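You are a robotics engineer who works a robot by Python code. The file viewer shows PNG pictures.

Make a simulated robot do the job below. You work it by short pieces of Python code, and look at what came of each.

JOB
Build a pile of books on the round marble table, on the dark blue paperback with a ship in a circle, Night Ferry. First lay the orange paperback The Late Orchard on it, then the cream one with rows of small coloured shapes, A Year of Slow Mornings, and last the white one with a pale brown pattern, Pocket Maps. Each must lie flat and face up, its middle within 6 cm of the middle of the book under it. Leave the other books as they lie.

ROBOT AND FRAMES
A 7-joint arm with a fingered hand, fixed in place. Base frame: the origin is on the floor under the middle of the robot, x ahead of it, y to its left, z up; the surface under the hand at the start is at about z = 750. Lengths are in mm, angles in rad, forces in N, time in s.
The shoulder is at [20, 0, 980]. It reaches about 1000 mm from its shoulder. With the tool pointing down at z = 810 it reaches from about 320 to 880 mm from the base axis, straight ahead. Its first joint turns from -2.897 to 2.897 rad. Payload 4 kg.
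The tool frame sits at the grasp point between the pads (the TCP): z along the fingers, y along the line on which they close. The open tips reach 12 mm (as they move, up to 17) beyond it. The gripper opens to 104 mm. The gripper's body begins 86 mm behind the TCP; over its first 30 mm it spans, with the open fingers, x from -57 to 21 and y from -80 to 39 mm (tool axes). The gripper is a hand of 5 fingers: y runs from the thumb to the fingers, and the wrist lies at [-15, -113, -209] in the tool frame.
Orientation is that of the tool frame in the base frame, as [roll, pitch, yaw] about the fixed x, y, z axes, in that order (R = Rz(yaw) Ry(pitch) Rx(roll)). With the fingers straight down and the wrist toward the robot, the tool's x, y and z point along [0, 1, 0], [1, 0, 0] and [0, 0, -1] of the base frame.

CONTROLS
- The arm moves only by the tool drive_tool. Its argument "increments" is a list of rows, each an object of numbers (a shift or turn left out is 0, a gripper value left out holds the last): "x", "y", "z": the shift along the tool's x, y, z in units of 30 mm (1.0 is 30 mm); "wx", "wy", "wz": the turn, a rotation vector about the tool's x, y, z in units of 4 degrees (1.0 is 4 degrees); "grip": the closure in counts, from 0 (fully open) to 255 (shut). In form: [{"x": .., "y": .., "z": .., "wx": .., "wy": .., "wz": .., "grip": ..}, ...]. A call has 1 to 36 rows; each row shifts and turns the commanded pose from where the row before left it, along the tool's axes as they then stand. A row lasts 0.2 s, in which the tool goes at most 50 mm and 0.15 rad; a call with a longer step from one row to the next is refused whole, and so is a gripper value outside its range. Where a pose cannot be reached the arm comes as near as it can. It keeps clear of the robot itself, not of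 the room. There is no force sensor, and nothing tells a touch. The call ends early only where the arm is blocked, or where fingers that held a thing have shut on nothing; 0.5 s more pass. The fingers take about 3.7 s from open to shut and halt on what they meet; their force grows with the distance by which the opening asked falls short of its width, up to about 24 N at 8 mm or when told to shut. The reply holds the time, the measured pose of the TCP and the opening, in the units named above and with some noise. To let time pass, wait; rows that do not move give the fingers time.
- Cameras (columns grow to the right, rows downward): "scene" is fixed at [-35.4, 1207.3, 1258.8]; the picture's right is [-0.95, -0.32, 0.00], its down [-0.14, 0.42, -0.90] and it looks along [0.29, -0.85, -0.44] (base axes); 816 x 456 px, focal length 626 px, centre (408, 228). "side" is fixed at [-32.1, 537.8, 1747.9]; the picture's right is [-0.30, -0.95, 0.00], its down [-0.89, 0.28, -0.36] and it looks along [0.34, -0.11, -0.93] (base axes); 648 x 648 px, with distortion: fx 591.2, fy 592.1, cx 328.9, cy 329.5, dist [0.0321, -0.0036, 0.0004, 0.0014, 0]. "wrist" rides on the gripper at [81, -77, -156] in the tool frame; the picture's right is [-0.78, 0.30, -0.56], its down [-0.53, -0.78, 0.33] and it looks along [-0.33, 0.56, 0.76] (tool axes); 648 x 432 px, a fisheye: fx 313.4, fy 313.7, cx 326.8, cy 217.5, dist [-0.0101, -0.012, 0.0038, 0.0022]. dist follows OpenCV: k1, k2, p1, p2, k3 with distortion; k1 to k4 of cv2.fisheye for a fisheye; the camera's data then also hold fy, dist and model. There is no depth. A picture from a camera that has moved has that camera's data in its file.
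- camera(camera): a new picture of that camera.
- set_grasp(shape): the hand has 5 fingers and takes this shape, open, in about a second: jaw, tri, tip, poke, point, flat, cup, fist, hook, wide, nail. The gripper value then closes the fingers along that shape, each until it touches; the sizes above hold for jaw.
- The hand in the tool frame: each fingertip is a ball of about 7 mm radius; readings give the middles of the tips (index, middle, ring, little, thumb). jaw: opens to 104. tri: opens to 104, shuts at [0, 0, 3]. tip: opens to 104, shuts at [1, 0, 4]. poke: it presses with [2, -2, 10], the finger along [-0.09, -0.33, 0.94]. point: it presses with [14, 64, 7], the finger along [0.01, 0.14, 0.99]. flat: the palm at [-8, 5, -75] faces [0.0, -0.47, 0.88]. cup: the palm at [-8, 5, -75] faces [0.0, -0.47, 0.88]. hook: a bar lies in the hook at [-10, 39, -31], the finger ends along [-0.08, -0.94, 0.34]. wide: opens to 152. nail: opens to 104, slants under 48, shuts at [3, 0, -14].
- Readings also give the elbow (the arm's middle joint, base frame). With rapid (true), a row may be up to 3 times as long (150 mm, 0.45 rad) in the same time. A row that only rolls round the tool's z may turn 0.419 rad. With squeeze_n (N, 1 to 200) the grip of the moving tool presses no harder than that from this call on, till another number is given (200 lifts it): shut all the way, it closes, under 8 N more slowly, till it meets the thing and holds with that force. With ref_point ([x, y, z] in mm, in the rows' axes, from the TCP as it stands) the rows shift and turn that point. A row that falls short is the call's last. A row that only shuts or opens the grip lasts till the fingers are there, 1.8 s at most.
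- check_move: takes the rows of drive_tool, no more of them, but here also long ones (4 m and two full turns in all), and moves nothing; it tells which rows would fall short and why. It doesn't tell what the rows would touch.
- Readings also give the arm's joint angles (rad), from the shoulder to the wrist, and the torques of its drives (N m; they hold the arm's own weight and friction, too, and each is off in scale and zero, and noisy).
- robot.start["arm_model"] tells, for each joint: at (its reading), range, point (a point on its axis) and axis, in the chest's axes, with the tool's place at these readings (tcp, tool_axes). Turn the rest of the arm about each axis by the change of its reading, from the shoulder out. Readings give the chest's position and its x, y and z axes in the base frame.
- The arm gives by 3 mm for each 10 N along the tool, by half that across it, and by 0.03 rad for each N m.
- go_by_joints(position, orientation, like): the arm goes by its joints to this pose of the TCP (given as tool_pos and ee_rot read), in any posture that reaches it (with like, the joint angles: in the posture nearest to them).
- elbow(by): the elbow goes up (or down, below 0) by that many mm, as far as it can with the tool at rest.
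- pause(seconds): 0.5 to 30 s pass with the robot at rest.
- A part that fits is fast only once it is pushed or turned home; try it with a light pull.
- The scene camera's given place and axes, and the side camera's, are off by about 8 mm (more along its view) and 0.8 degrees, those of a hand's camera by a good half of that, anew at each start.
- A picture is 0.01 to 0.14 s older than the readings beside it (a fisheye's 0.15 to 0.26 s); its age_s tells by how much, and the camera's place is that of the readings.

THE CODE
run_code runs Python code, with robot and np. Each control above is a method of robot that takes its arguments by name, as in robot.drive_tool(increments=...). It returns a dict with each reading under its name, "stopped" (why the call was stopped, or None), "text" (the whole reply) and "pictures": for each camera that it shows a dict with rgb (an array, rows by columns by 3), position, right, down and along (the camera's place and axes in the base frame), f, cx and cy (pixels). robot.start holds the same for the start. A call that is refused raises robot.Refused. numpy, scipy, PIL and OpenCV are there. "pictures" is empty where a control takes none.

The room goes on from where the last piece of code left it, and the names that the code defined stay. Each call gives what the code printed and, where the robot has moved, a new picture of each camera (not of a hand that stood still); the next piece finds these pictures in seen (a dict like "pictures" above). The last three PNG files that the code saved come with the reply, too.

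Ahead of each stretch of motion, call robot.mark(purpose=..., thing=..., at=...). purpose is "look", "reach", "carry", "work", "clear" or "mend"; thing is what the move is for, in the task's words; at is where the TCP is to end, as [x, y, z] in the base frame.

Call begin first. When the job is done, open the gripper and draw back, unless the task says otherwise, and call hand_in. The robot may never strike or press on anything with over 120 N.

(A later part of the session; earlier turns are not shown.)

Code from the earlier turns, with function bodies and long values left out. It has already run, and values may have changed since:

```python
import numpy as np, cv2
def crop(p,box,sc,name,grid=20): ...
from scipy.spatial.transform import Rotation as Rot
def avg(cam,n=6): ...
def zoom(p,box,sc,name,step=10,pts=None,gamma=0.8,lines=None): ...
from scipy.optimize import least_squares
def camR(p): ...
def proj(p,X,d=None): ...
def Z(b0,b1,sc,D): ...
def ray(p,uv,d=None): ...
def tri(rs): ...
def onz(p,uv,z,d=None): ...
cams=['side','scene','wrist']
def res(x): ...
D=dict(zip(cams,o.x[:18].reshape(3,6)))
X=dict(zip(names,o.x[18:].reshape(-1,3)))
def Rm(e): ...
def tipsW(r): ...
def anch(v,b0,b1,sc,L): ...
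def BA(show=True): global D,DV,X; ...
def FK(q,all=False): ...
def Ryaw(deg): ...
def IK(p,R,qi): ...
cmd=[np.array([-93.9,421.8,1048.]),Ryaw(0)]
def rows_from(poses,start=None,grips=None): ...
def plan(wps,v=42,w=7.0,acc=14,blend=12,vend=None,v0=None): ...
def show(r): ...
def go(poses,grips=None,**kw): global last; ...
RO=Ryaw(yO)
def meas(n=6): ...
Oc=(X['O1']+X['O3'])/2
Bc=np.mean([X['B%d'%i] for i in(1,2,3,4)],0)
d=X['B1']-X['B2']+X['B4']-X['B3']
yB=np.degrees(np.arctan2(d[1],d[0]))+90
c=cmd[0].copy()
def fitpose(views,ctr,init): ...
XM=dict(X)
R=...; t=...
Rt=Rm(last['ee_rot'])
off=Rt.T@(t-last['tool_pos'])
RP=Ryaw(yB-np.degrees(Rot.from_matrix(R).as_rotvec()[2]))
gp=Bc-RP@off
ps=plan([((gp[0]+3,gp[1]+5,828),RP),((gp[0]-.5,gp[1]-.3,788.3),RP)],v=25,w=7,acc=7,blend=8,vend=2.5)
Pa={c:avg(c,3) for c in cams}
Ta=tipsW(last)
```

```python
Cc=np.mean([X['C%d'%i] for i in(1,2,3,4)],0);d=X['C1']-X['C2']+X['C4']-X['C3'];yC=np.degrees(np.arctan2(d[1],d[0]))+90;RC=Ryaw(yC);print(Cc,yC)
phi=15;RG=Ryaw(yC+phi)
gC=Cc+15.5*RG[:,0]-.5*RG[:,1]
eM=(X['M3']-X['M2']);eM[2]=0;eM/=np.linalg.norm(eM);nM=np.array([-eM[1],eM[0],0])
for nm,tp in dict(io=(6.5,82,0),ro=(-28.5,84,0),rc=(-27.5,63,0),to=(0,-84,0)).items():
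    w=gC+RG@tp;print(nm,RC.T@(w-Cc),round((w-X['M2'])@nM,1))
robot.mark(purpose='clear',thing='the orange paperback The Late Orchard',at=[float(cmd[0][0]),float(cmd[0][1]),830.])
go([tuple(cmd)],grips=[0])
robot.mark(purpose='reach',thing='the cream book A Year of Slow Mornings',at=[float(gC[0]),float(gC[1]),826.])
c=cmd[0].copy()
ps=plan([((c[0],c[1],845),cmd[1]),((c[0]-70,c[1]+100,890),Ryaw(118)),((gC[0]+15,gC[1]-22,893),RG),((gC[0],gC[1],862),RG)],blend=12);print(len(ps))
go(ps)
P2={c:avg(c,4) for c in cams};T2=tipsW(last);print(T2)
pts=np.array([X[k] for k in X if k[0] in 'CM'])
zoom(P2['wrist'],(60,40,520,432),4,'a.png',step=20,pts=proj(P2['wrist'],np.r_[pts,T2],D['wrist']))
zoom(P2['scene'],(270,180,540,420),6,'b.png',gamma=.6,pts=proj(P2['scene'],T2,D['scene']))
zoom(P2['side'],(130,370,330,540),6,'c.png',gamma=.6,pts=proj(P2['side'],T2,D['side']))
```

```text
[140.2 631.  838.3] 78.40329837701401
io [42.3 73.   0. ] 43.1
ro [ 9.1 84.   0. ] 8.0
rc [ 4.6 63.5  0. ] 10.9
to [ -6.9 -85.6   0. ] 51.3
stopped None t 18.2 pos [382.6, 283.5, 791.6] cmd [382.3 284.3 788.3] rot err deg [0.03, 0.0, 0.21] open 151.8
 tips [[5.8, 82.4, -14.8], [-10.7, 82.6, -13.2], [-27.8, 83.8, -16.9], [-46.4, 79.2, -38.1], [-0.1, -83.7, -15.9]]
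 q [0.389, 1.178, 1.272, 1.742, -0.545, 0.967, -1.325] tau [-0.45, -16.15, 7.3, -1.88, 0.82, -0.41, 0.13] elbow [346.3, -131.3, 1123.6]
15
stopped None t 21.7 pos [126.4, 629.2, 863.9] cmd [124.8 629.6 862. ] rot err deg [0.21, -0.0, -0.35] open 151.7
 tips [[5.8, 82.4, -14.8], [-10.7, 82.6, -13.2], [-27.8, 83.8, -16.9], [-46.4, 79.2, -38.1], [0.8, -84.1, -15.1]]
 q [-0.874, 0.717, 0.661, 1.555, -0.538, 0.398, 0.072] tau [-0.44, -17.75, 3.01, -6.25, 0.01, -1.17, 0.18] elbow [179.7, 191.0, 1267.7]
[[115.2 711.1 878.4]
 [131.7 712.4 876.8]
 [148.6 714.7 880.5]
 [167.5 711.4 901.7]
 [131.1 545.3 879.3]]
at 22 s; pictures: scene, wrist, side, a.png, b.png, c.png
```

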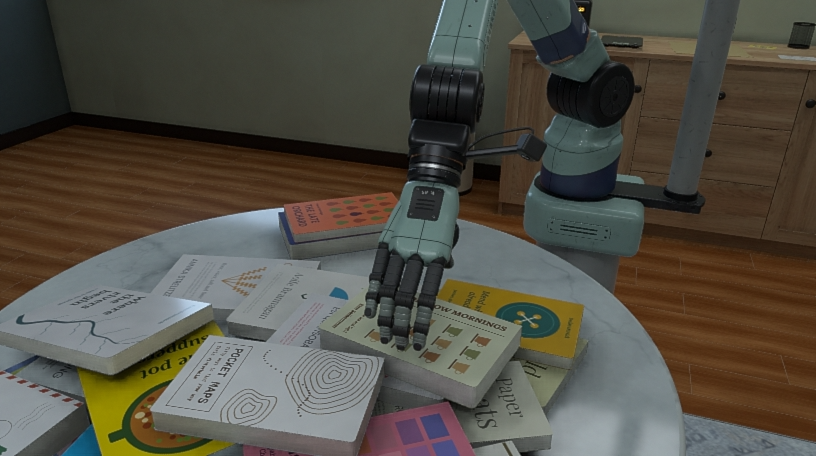

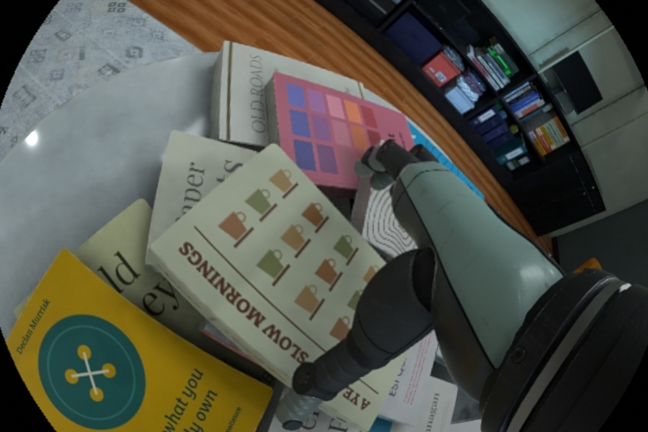

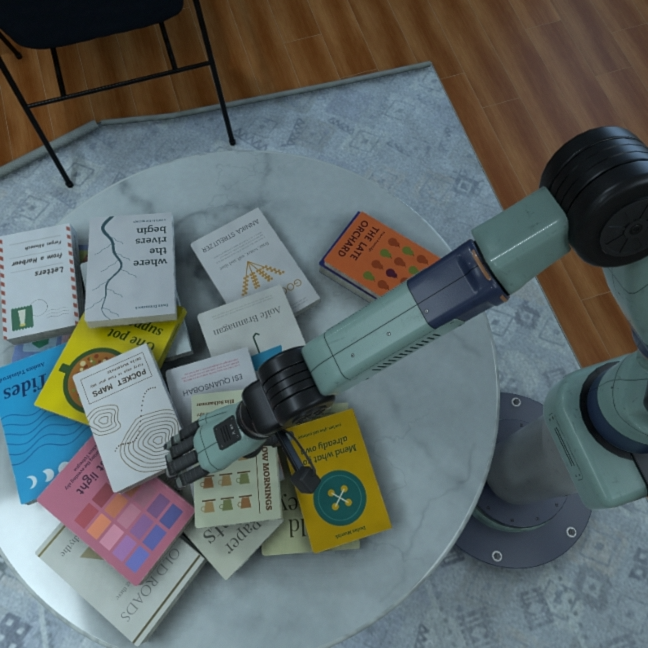

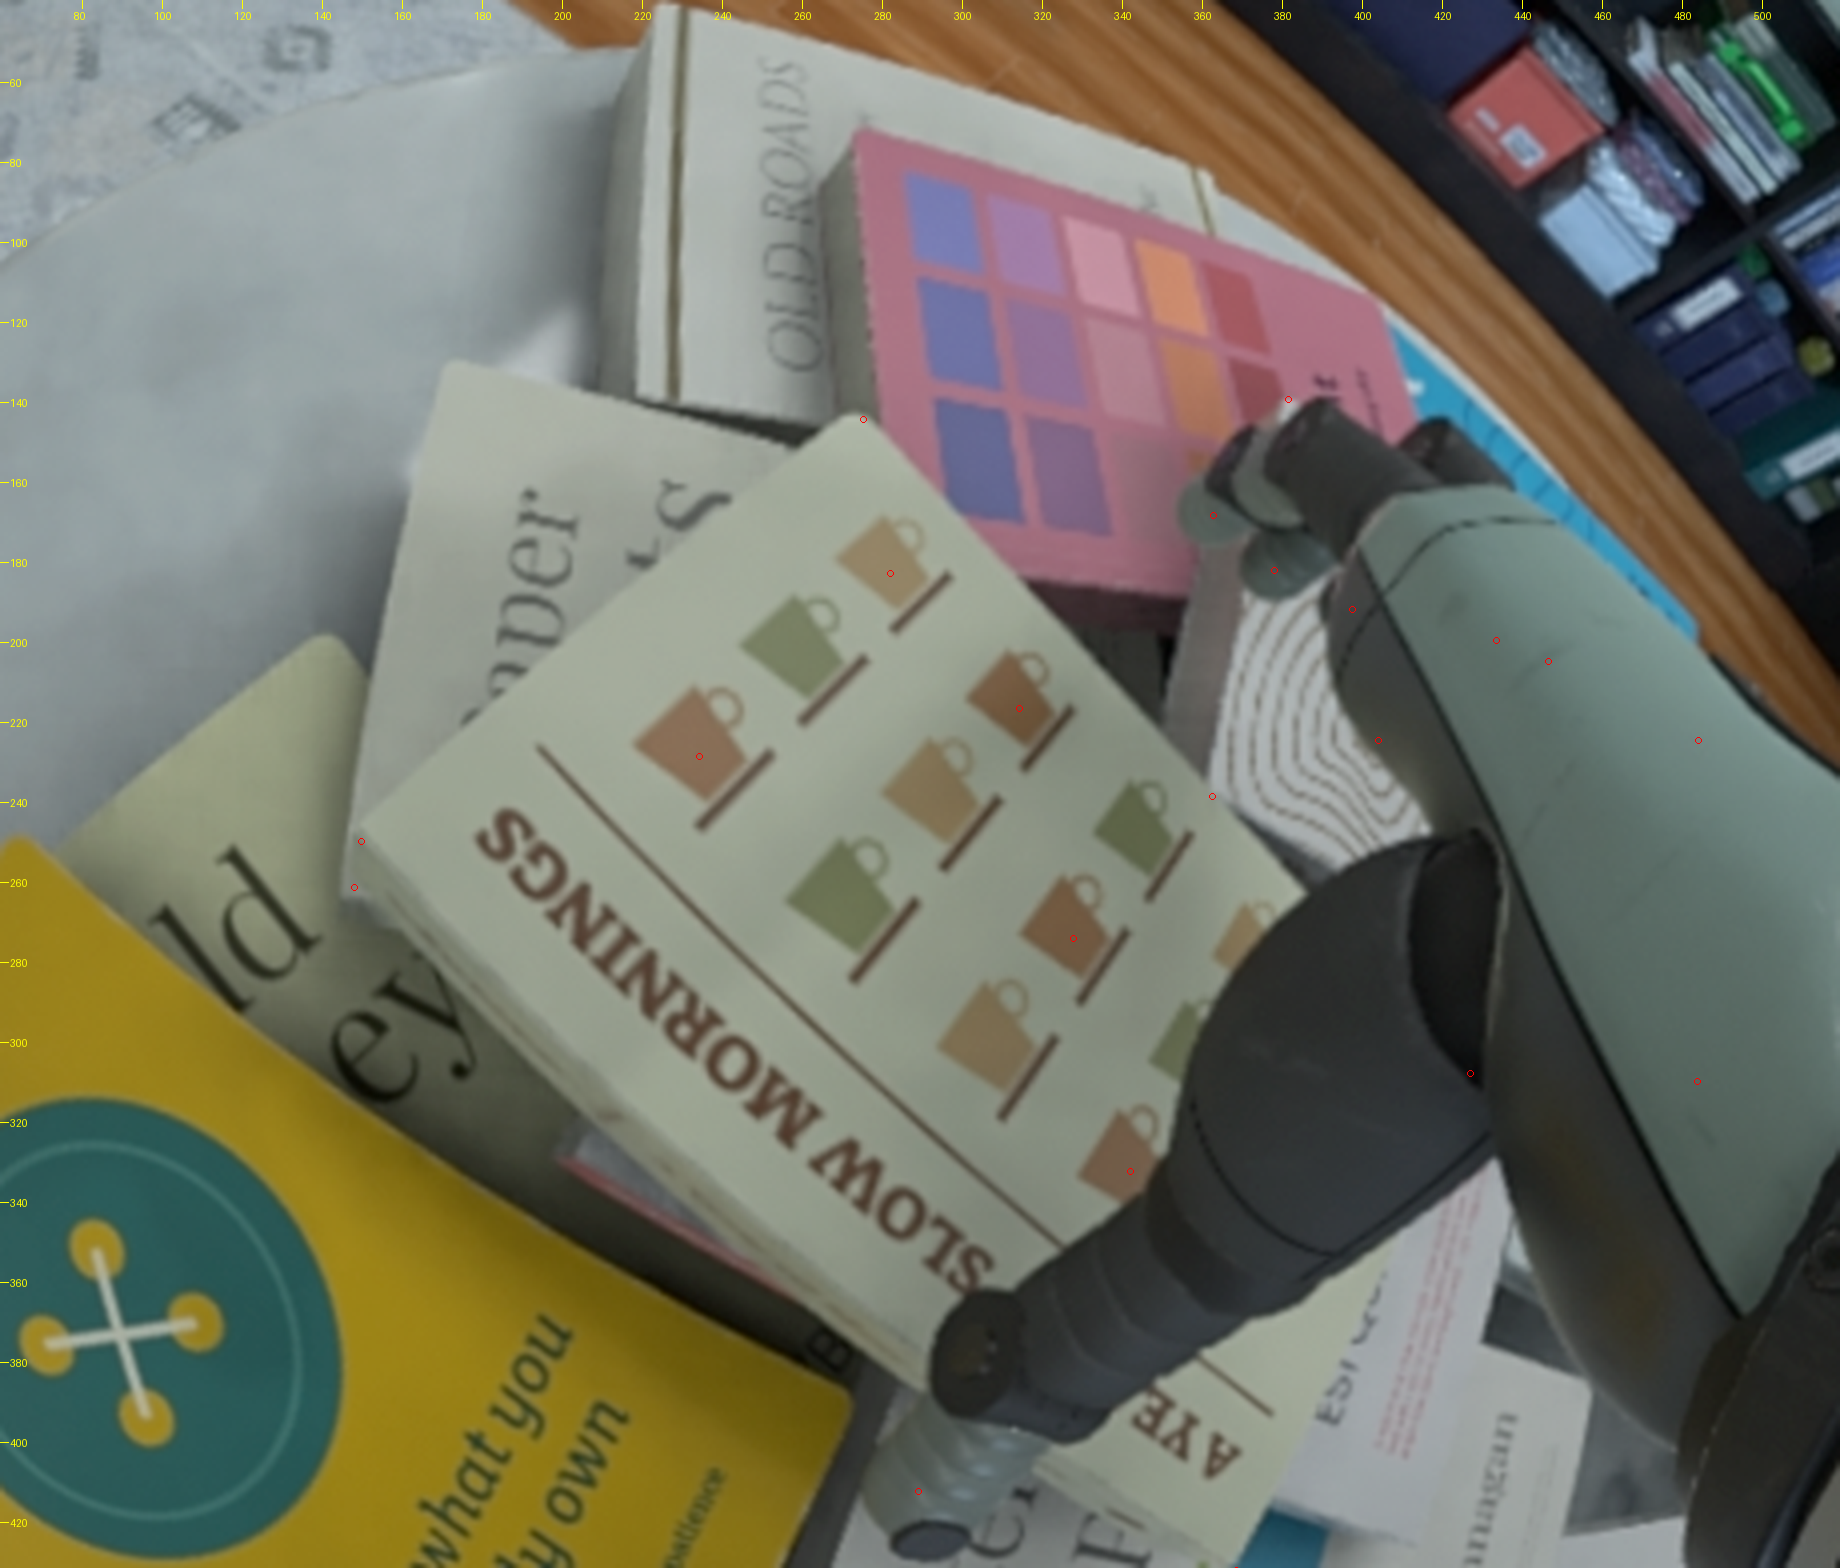

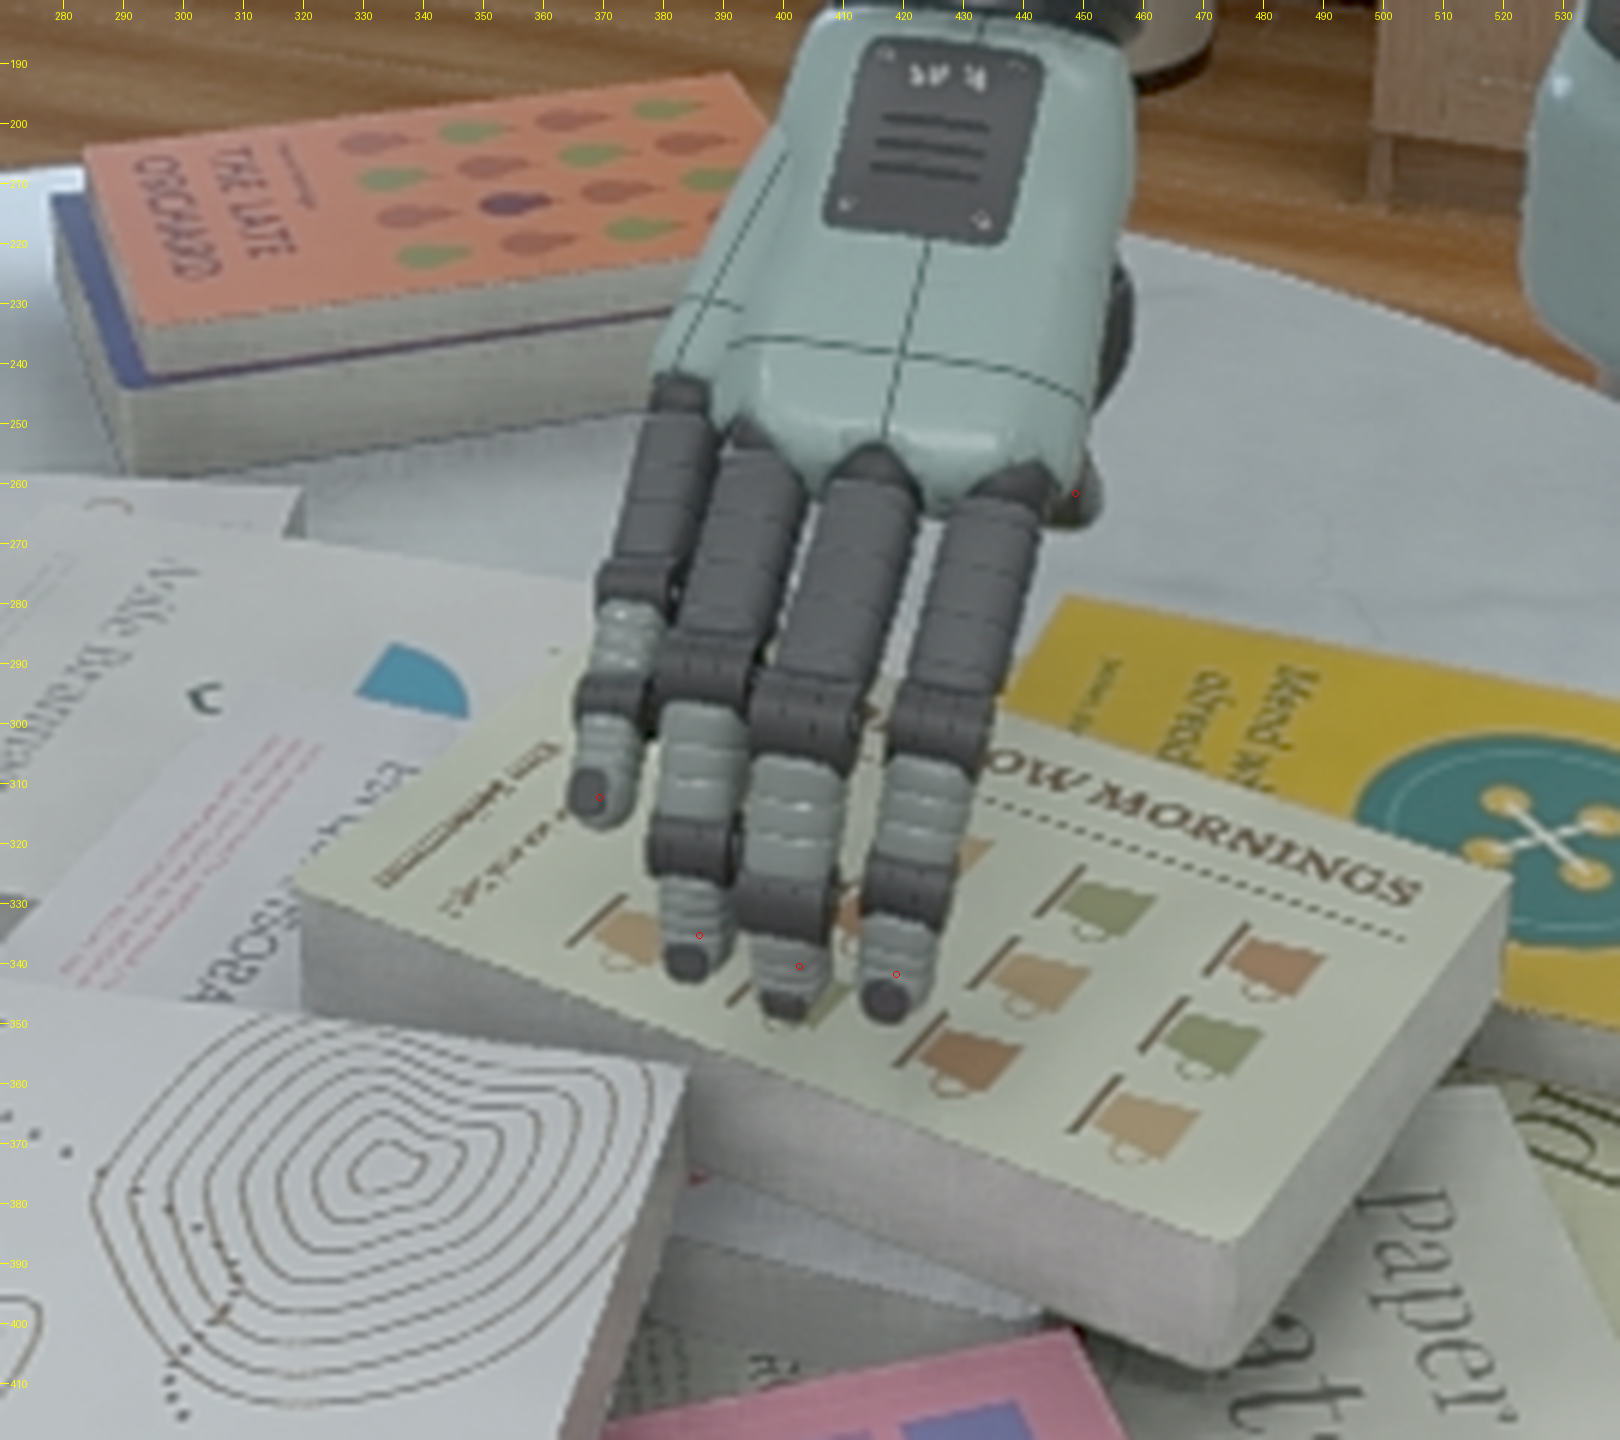

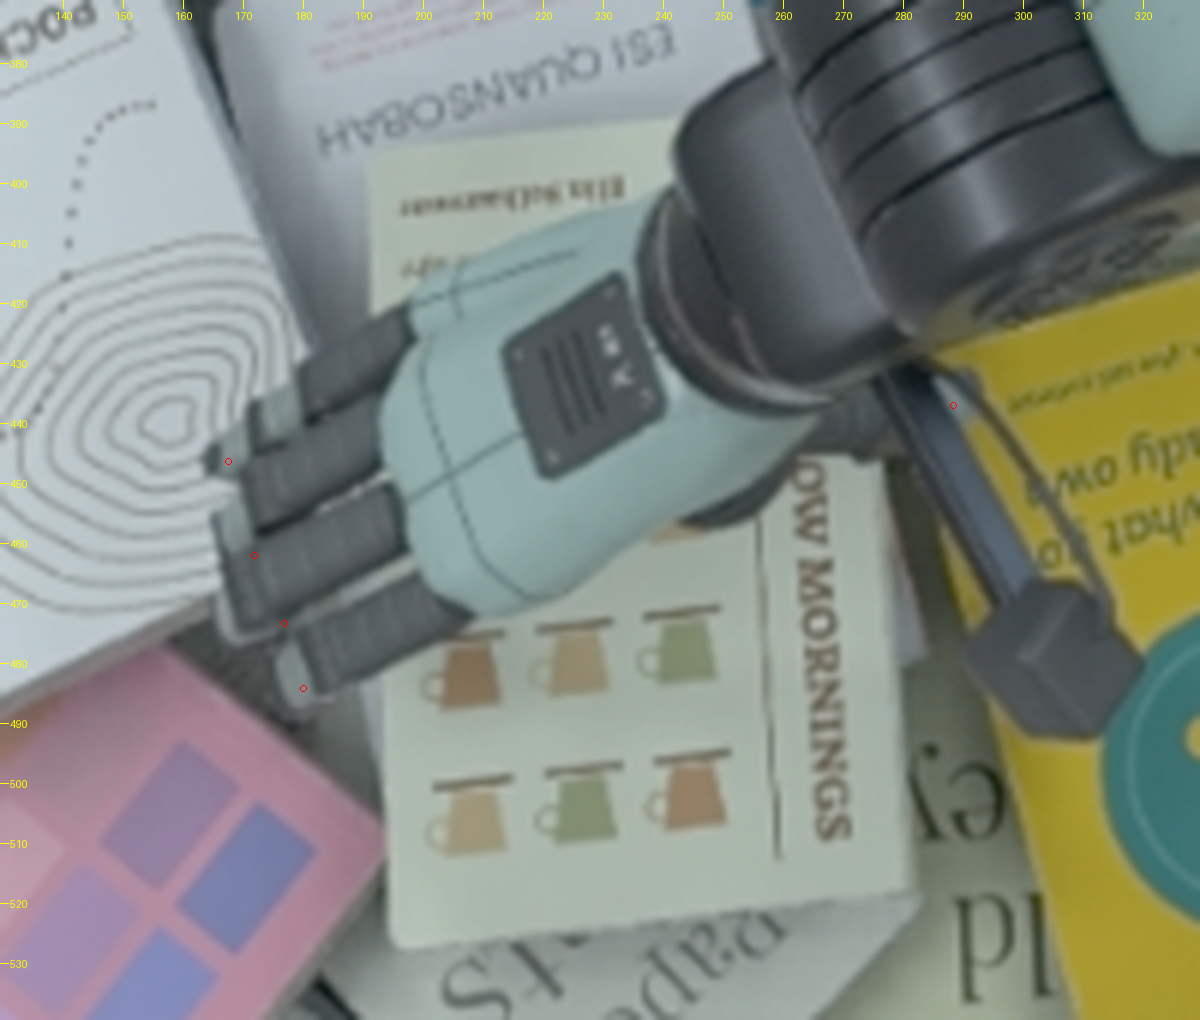

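```python
g=gC+2.5*RG[:,0]+2.5*RG[:,1]
robot.mark(purpose='reach',thing='the cream book A Year of Slow Mornings',at=[float(g[0]),float(g[1]),826.])
ps=plan([((g[0],g[1],840),RG),((g[0],g[1],825.3),RG)],v=16,acc=8,vend=4,blend=4)
go(ps);print(tipsW(last))
if not last['stopped'] and abs(last['tool_pos'][2]-827.2)<1.5:
    go([tuple(cmd)],grips=[255],squeeze_n=24)
Pa={c:avg(c,3) for c in cams};Ta=tipsW(last);print(Ta);print((Ta-Cc)@RC)
zoom(Pa['wrist'],(60,40,520,432),3,'a.png',step=20,pts=proj(Pa['wrist'],np.r_[pts,Ta],D['wrist']))
zoom(Pa['scene'],(270,200,540,420),6,'b.png',gamma=.6,pts=proj(Pa['scene'],np.r_[pts,Ta],D['scene']))
zoom(Pa['side'],(130,370,330,540),6,'c.png',gamma=.6,pts=proj(Pa['side'],np.r_[pts,Ta],D['side']))
```

```text
stopped None t 23.5 pos [122.2, 631.6, 826.5] cmd [122.1 631.9 825.3] rot err deg [0.21, 0.06, -0.07] open 151.7
 tips [[5.8, 82.4, -14.8], [-10.7, 82.6, -13.2], [-27.8, 83.8, -16.9], [-46.4, 79.2, -38.1], [0.8, -84.1, -15.1]]
 q [-0.934, 0.763, 0.585, 1.569, -0.569, 0.316, 0.115] tau [0.01, -19.05, 2.79, -5.57, 0.14, -1.19, 0.07] elbow [174.9, 208.4, 1257.8]
[[111.4 713.6 841. ]
 [127.9 714.7 839.4]
 [144.9 717.  843.1]
 [163.7 713.6 864.3]
 [126.5 547.7 841.9]]
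stopped None t 25.4 pos [124.0, 632.0, 827.4] cmd [122.1 631.9 825.3] rot err deg [0.21, -0.06, 0.16] open 126.9
 tips [[4.9, 73.4, -6.9], [-10.4, 67.2, -0.5], [-28.2, 64.7, -3.0], [-42.7, 61.7, -23.5], [1.2, -69.2, -3.5]]
 q [-0.934, 0.761, 0.583, 1.569, -0.567, 0.319, 0.117] tau [-0.38, -16.9, 3.42, -4.58, 0.09, -0.94, 0.06] elbow [174.9, 208.4, 1257.8]
[[114.9 705.  834. ]
 [130.6 699.7 827.7]
 [148.5 698.2 830.2]
 [163.1 696.1 850.7]
 [126.7 562.9 831.1]]
[[ 39.6  67.4   4.3]
 [ 23.2  65.3  10.6]
 [  5.4  67.5   8.1]
 [ -9.4  68.4 -12.4]
 [ -0.5 -69.5   7.1]]
at 25 s; pictures: scene, wrist, side, a.png, b.png, c.png
```

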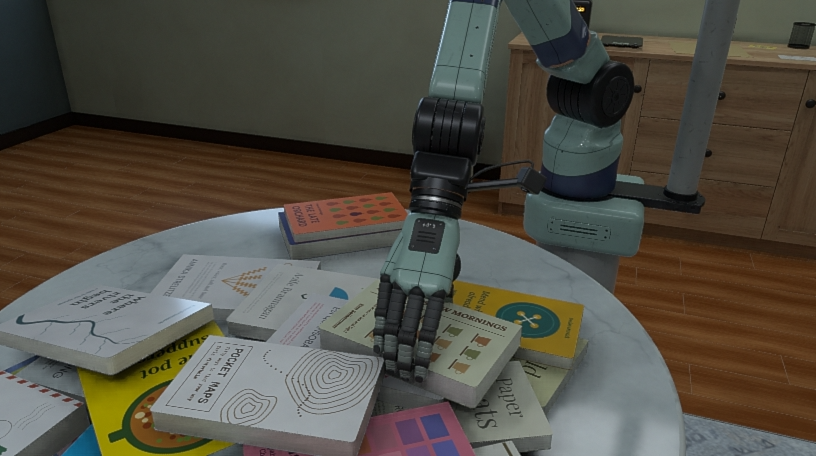

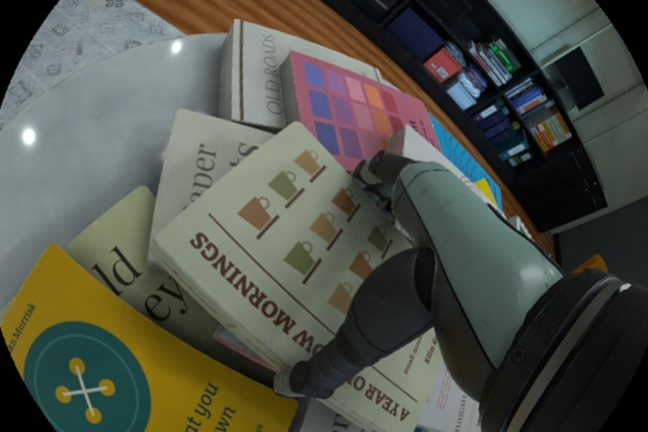

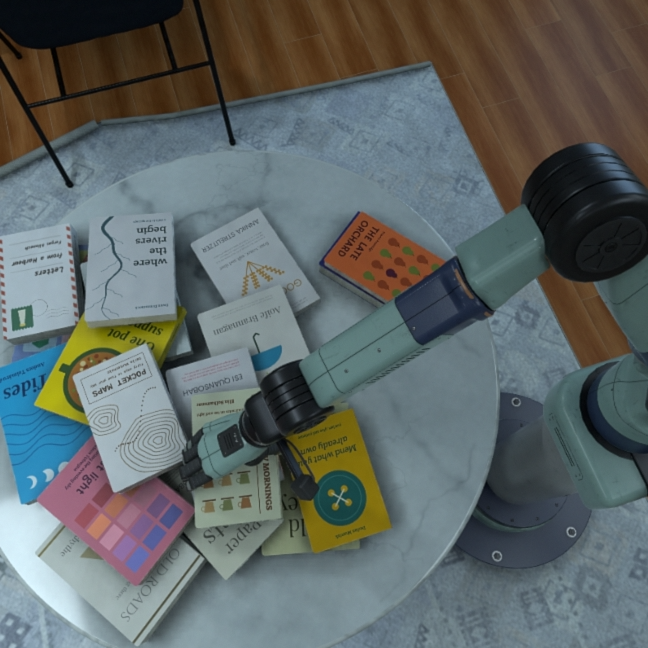

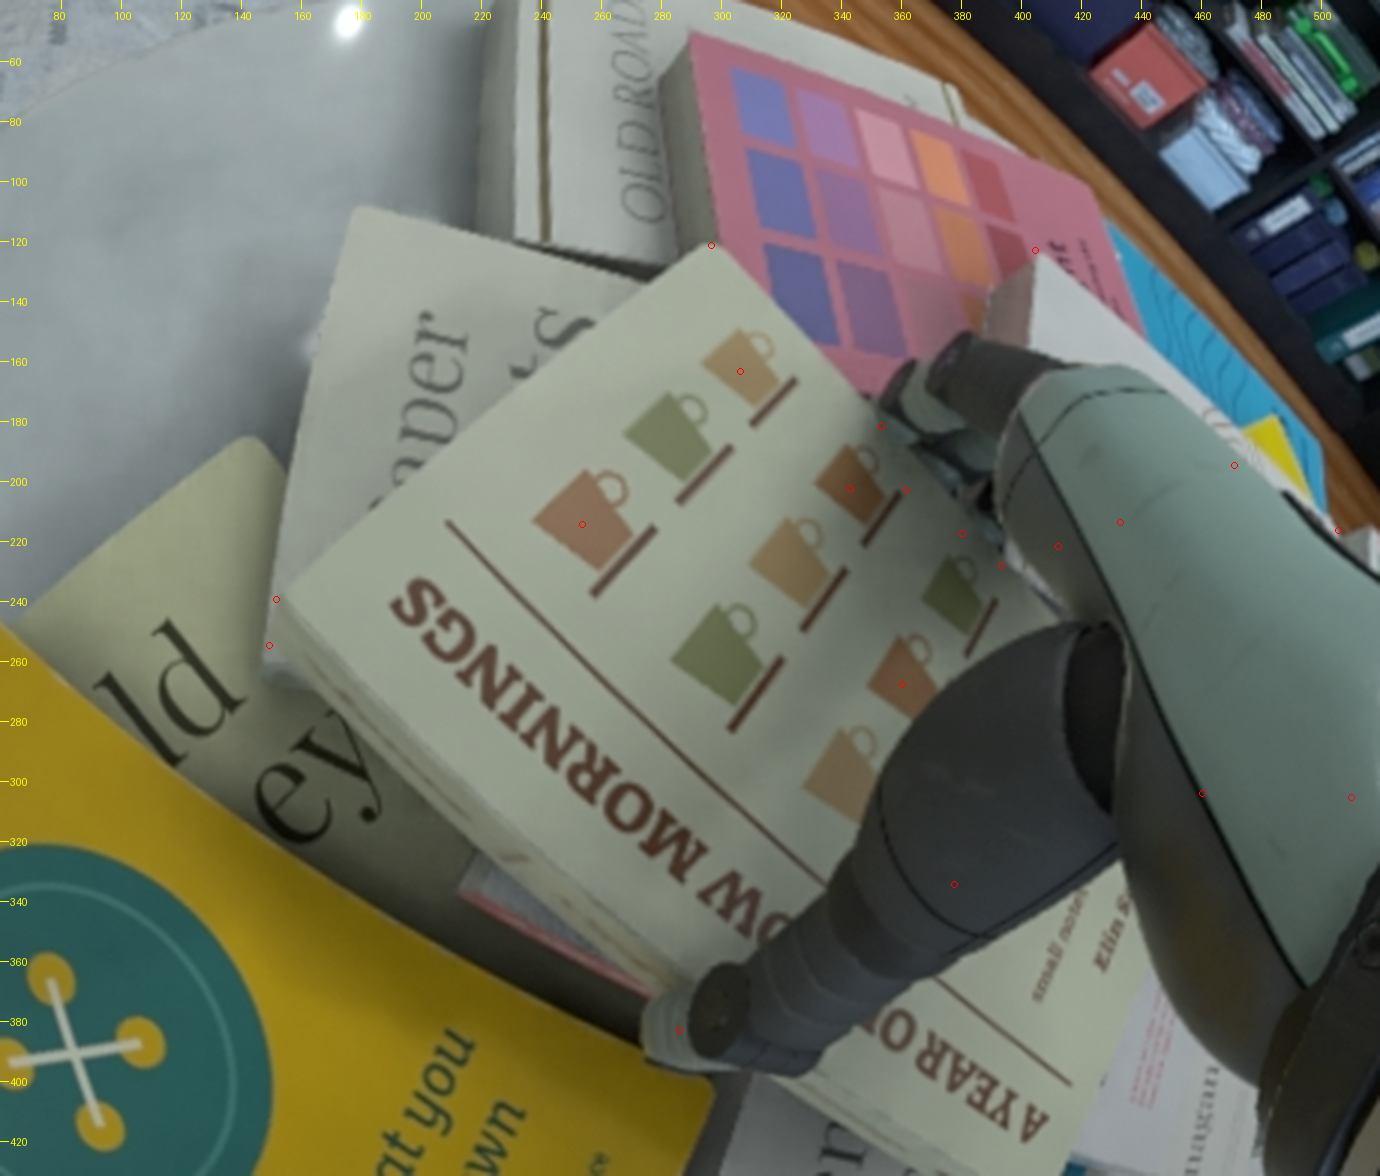

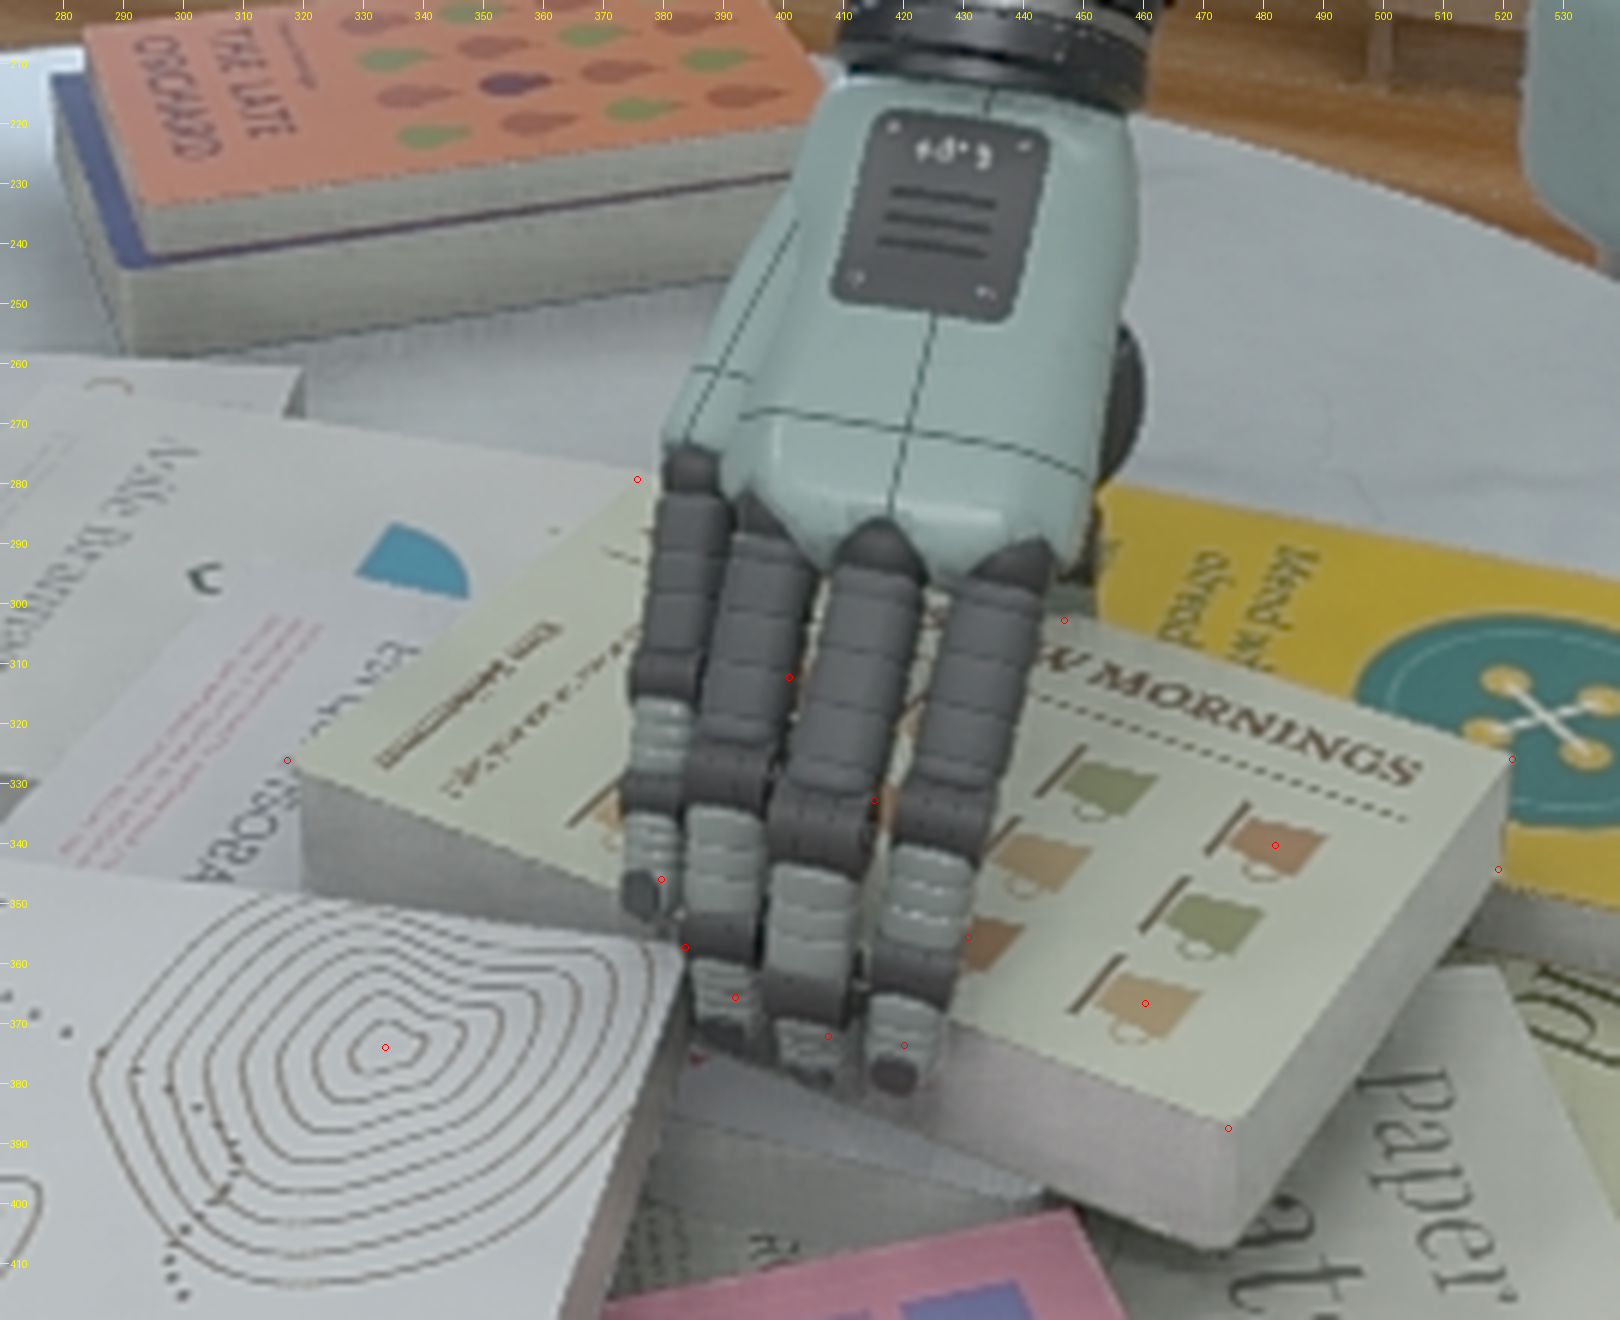

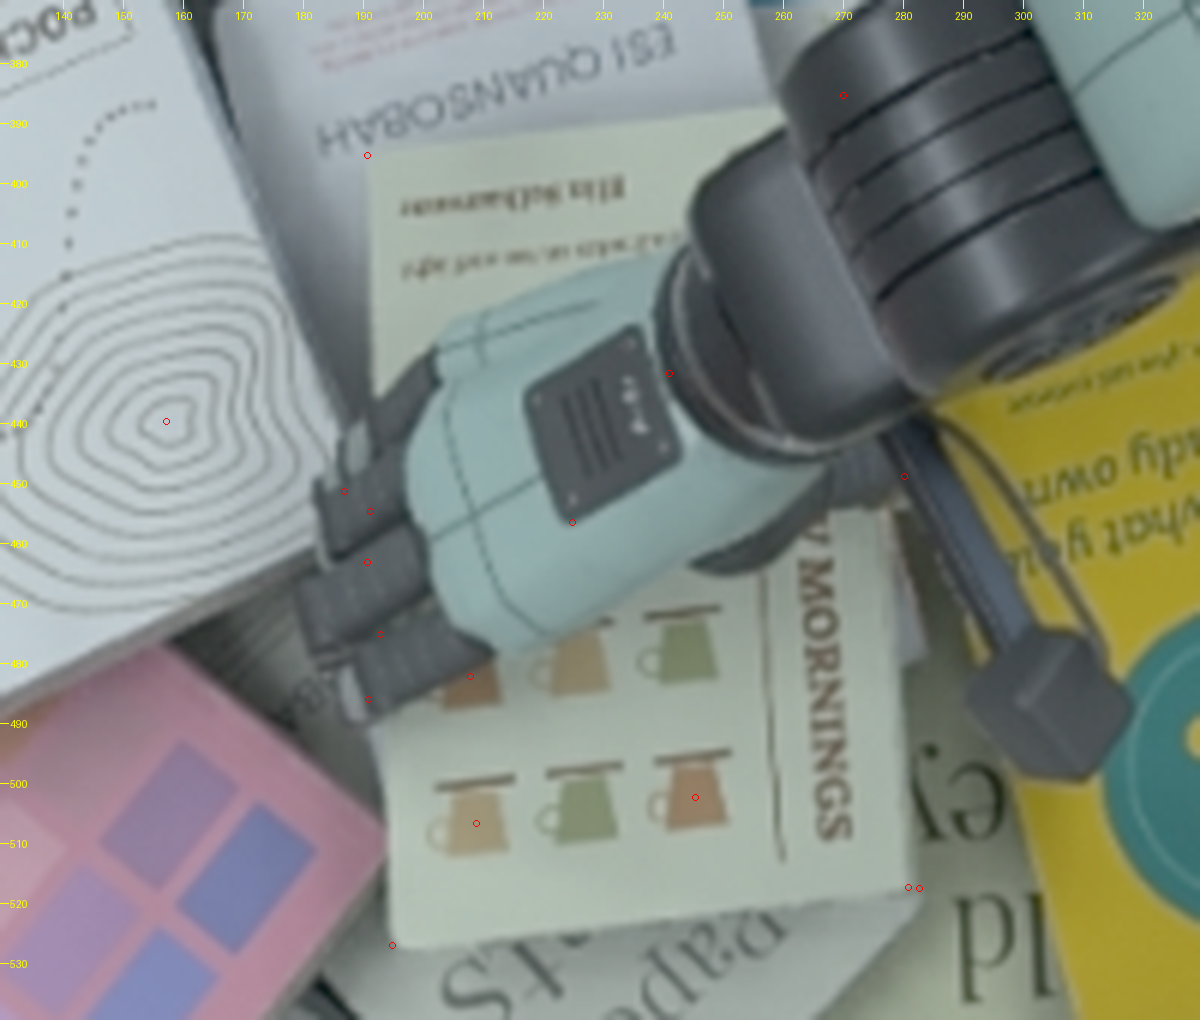

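```python
robot.mark(purpose='carry',thing='the cream book A Year of Slow Mornings',at=[380.,272.,813.])
c=cmd[0].copy()
ps=[(c+d,RG) for d in np.array([(0,-.5,2),(-.5,-2,5),(-1,-4,10),(-1,-7,17),(-1,-11,25),(0,-15,32),(0,-17,36)])]
go(ps)
Pa={c:avg(c,3) for c in cams};Ta=tipsW(last);print(Ta)
zoom(Pa['wrist'],(60,40,520,432),3,'a.png',step=20)
zoom(Pa['scene'],(270,200,560,420),6,'b.png',gamma=.6)
```

```text
stopped None t 27.2 pos [122.2, 615.4, 862.3] cmd [122.1 614.9 861.3] rot err deg [0.09, 0.06, 0.16] open 125.3
 tips [[6.5, 71.7, -6.5], [-10.4, 67.2, -0.5], [-28.1, 64.1, -3.3], [-42.7, 61.7, -23.5], [-1.4, -70.3, -3.6]]
 q [-0.853, 0.689, 0.674, 1.613, -0.569, 0.372, 0.119] tau [0.22, -19.98, 4.21, -7.32, 0.16, -1.44, 0.07] elbow [175.8, 183.2, 1275.3]
[[111.7 686.6 868.7]
 [128.8 683.1 862.7]
 [146.6 681.  865.5]
 [161.4 679.5 885.7]
 [127.6 545.3 866. ]]
at 27 s; pictures: scene, wrist, side, a.png, b.png
```

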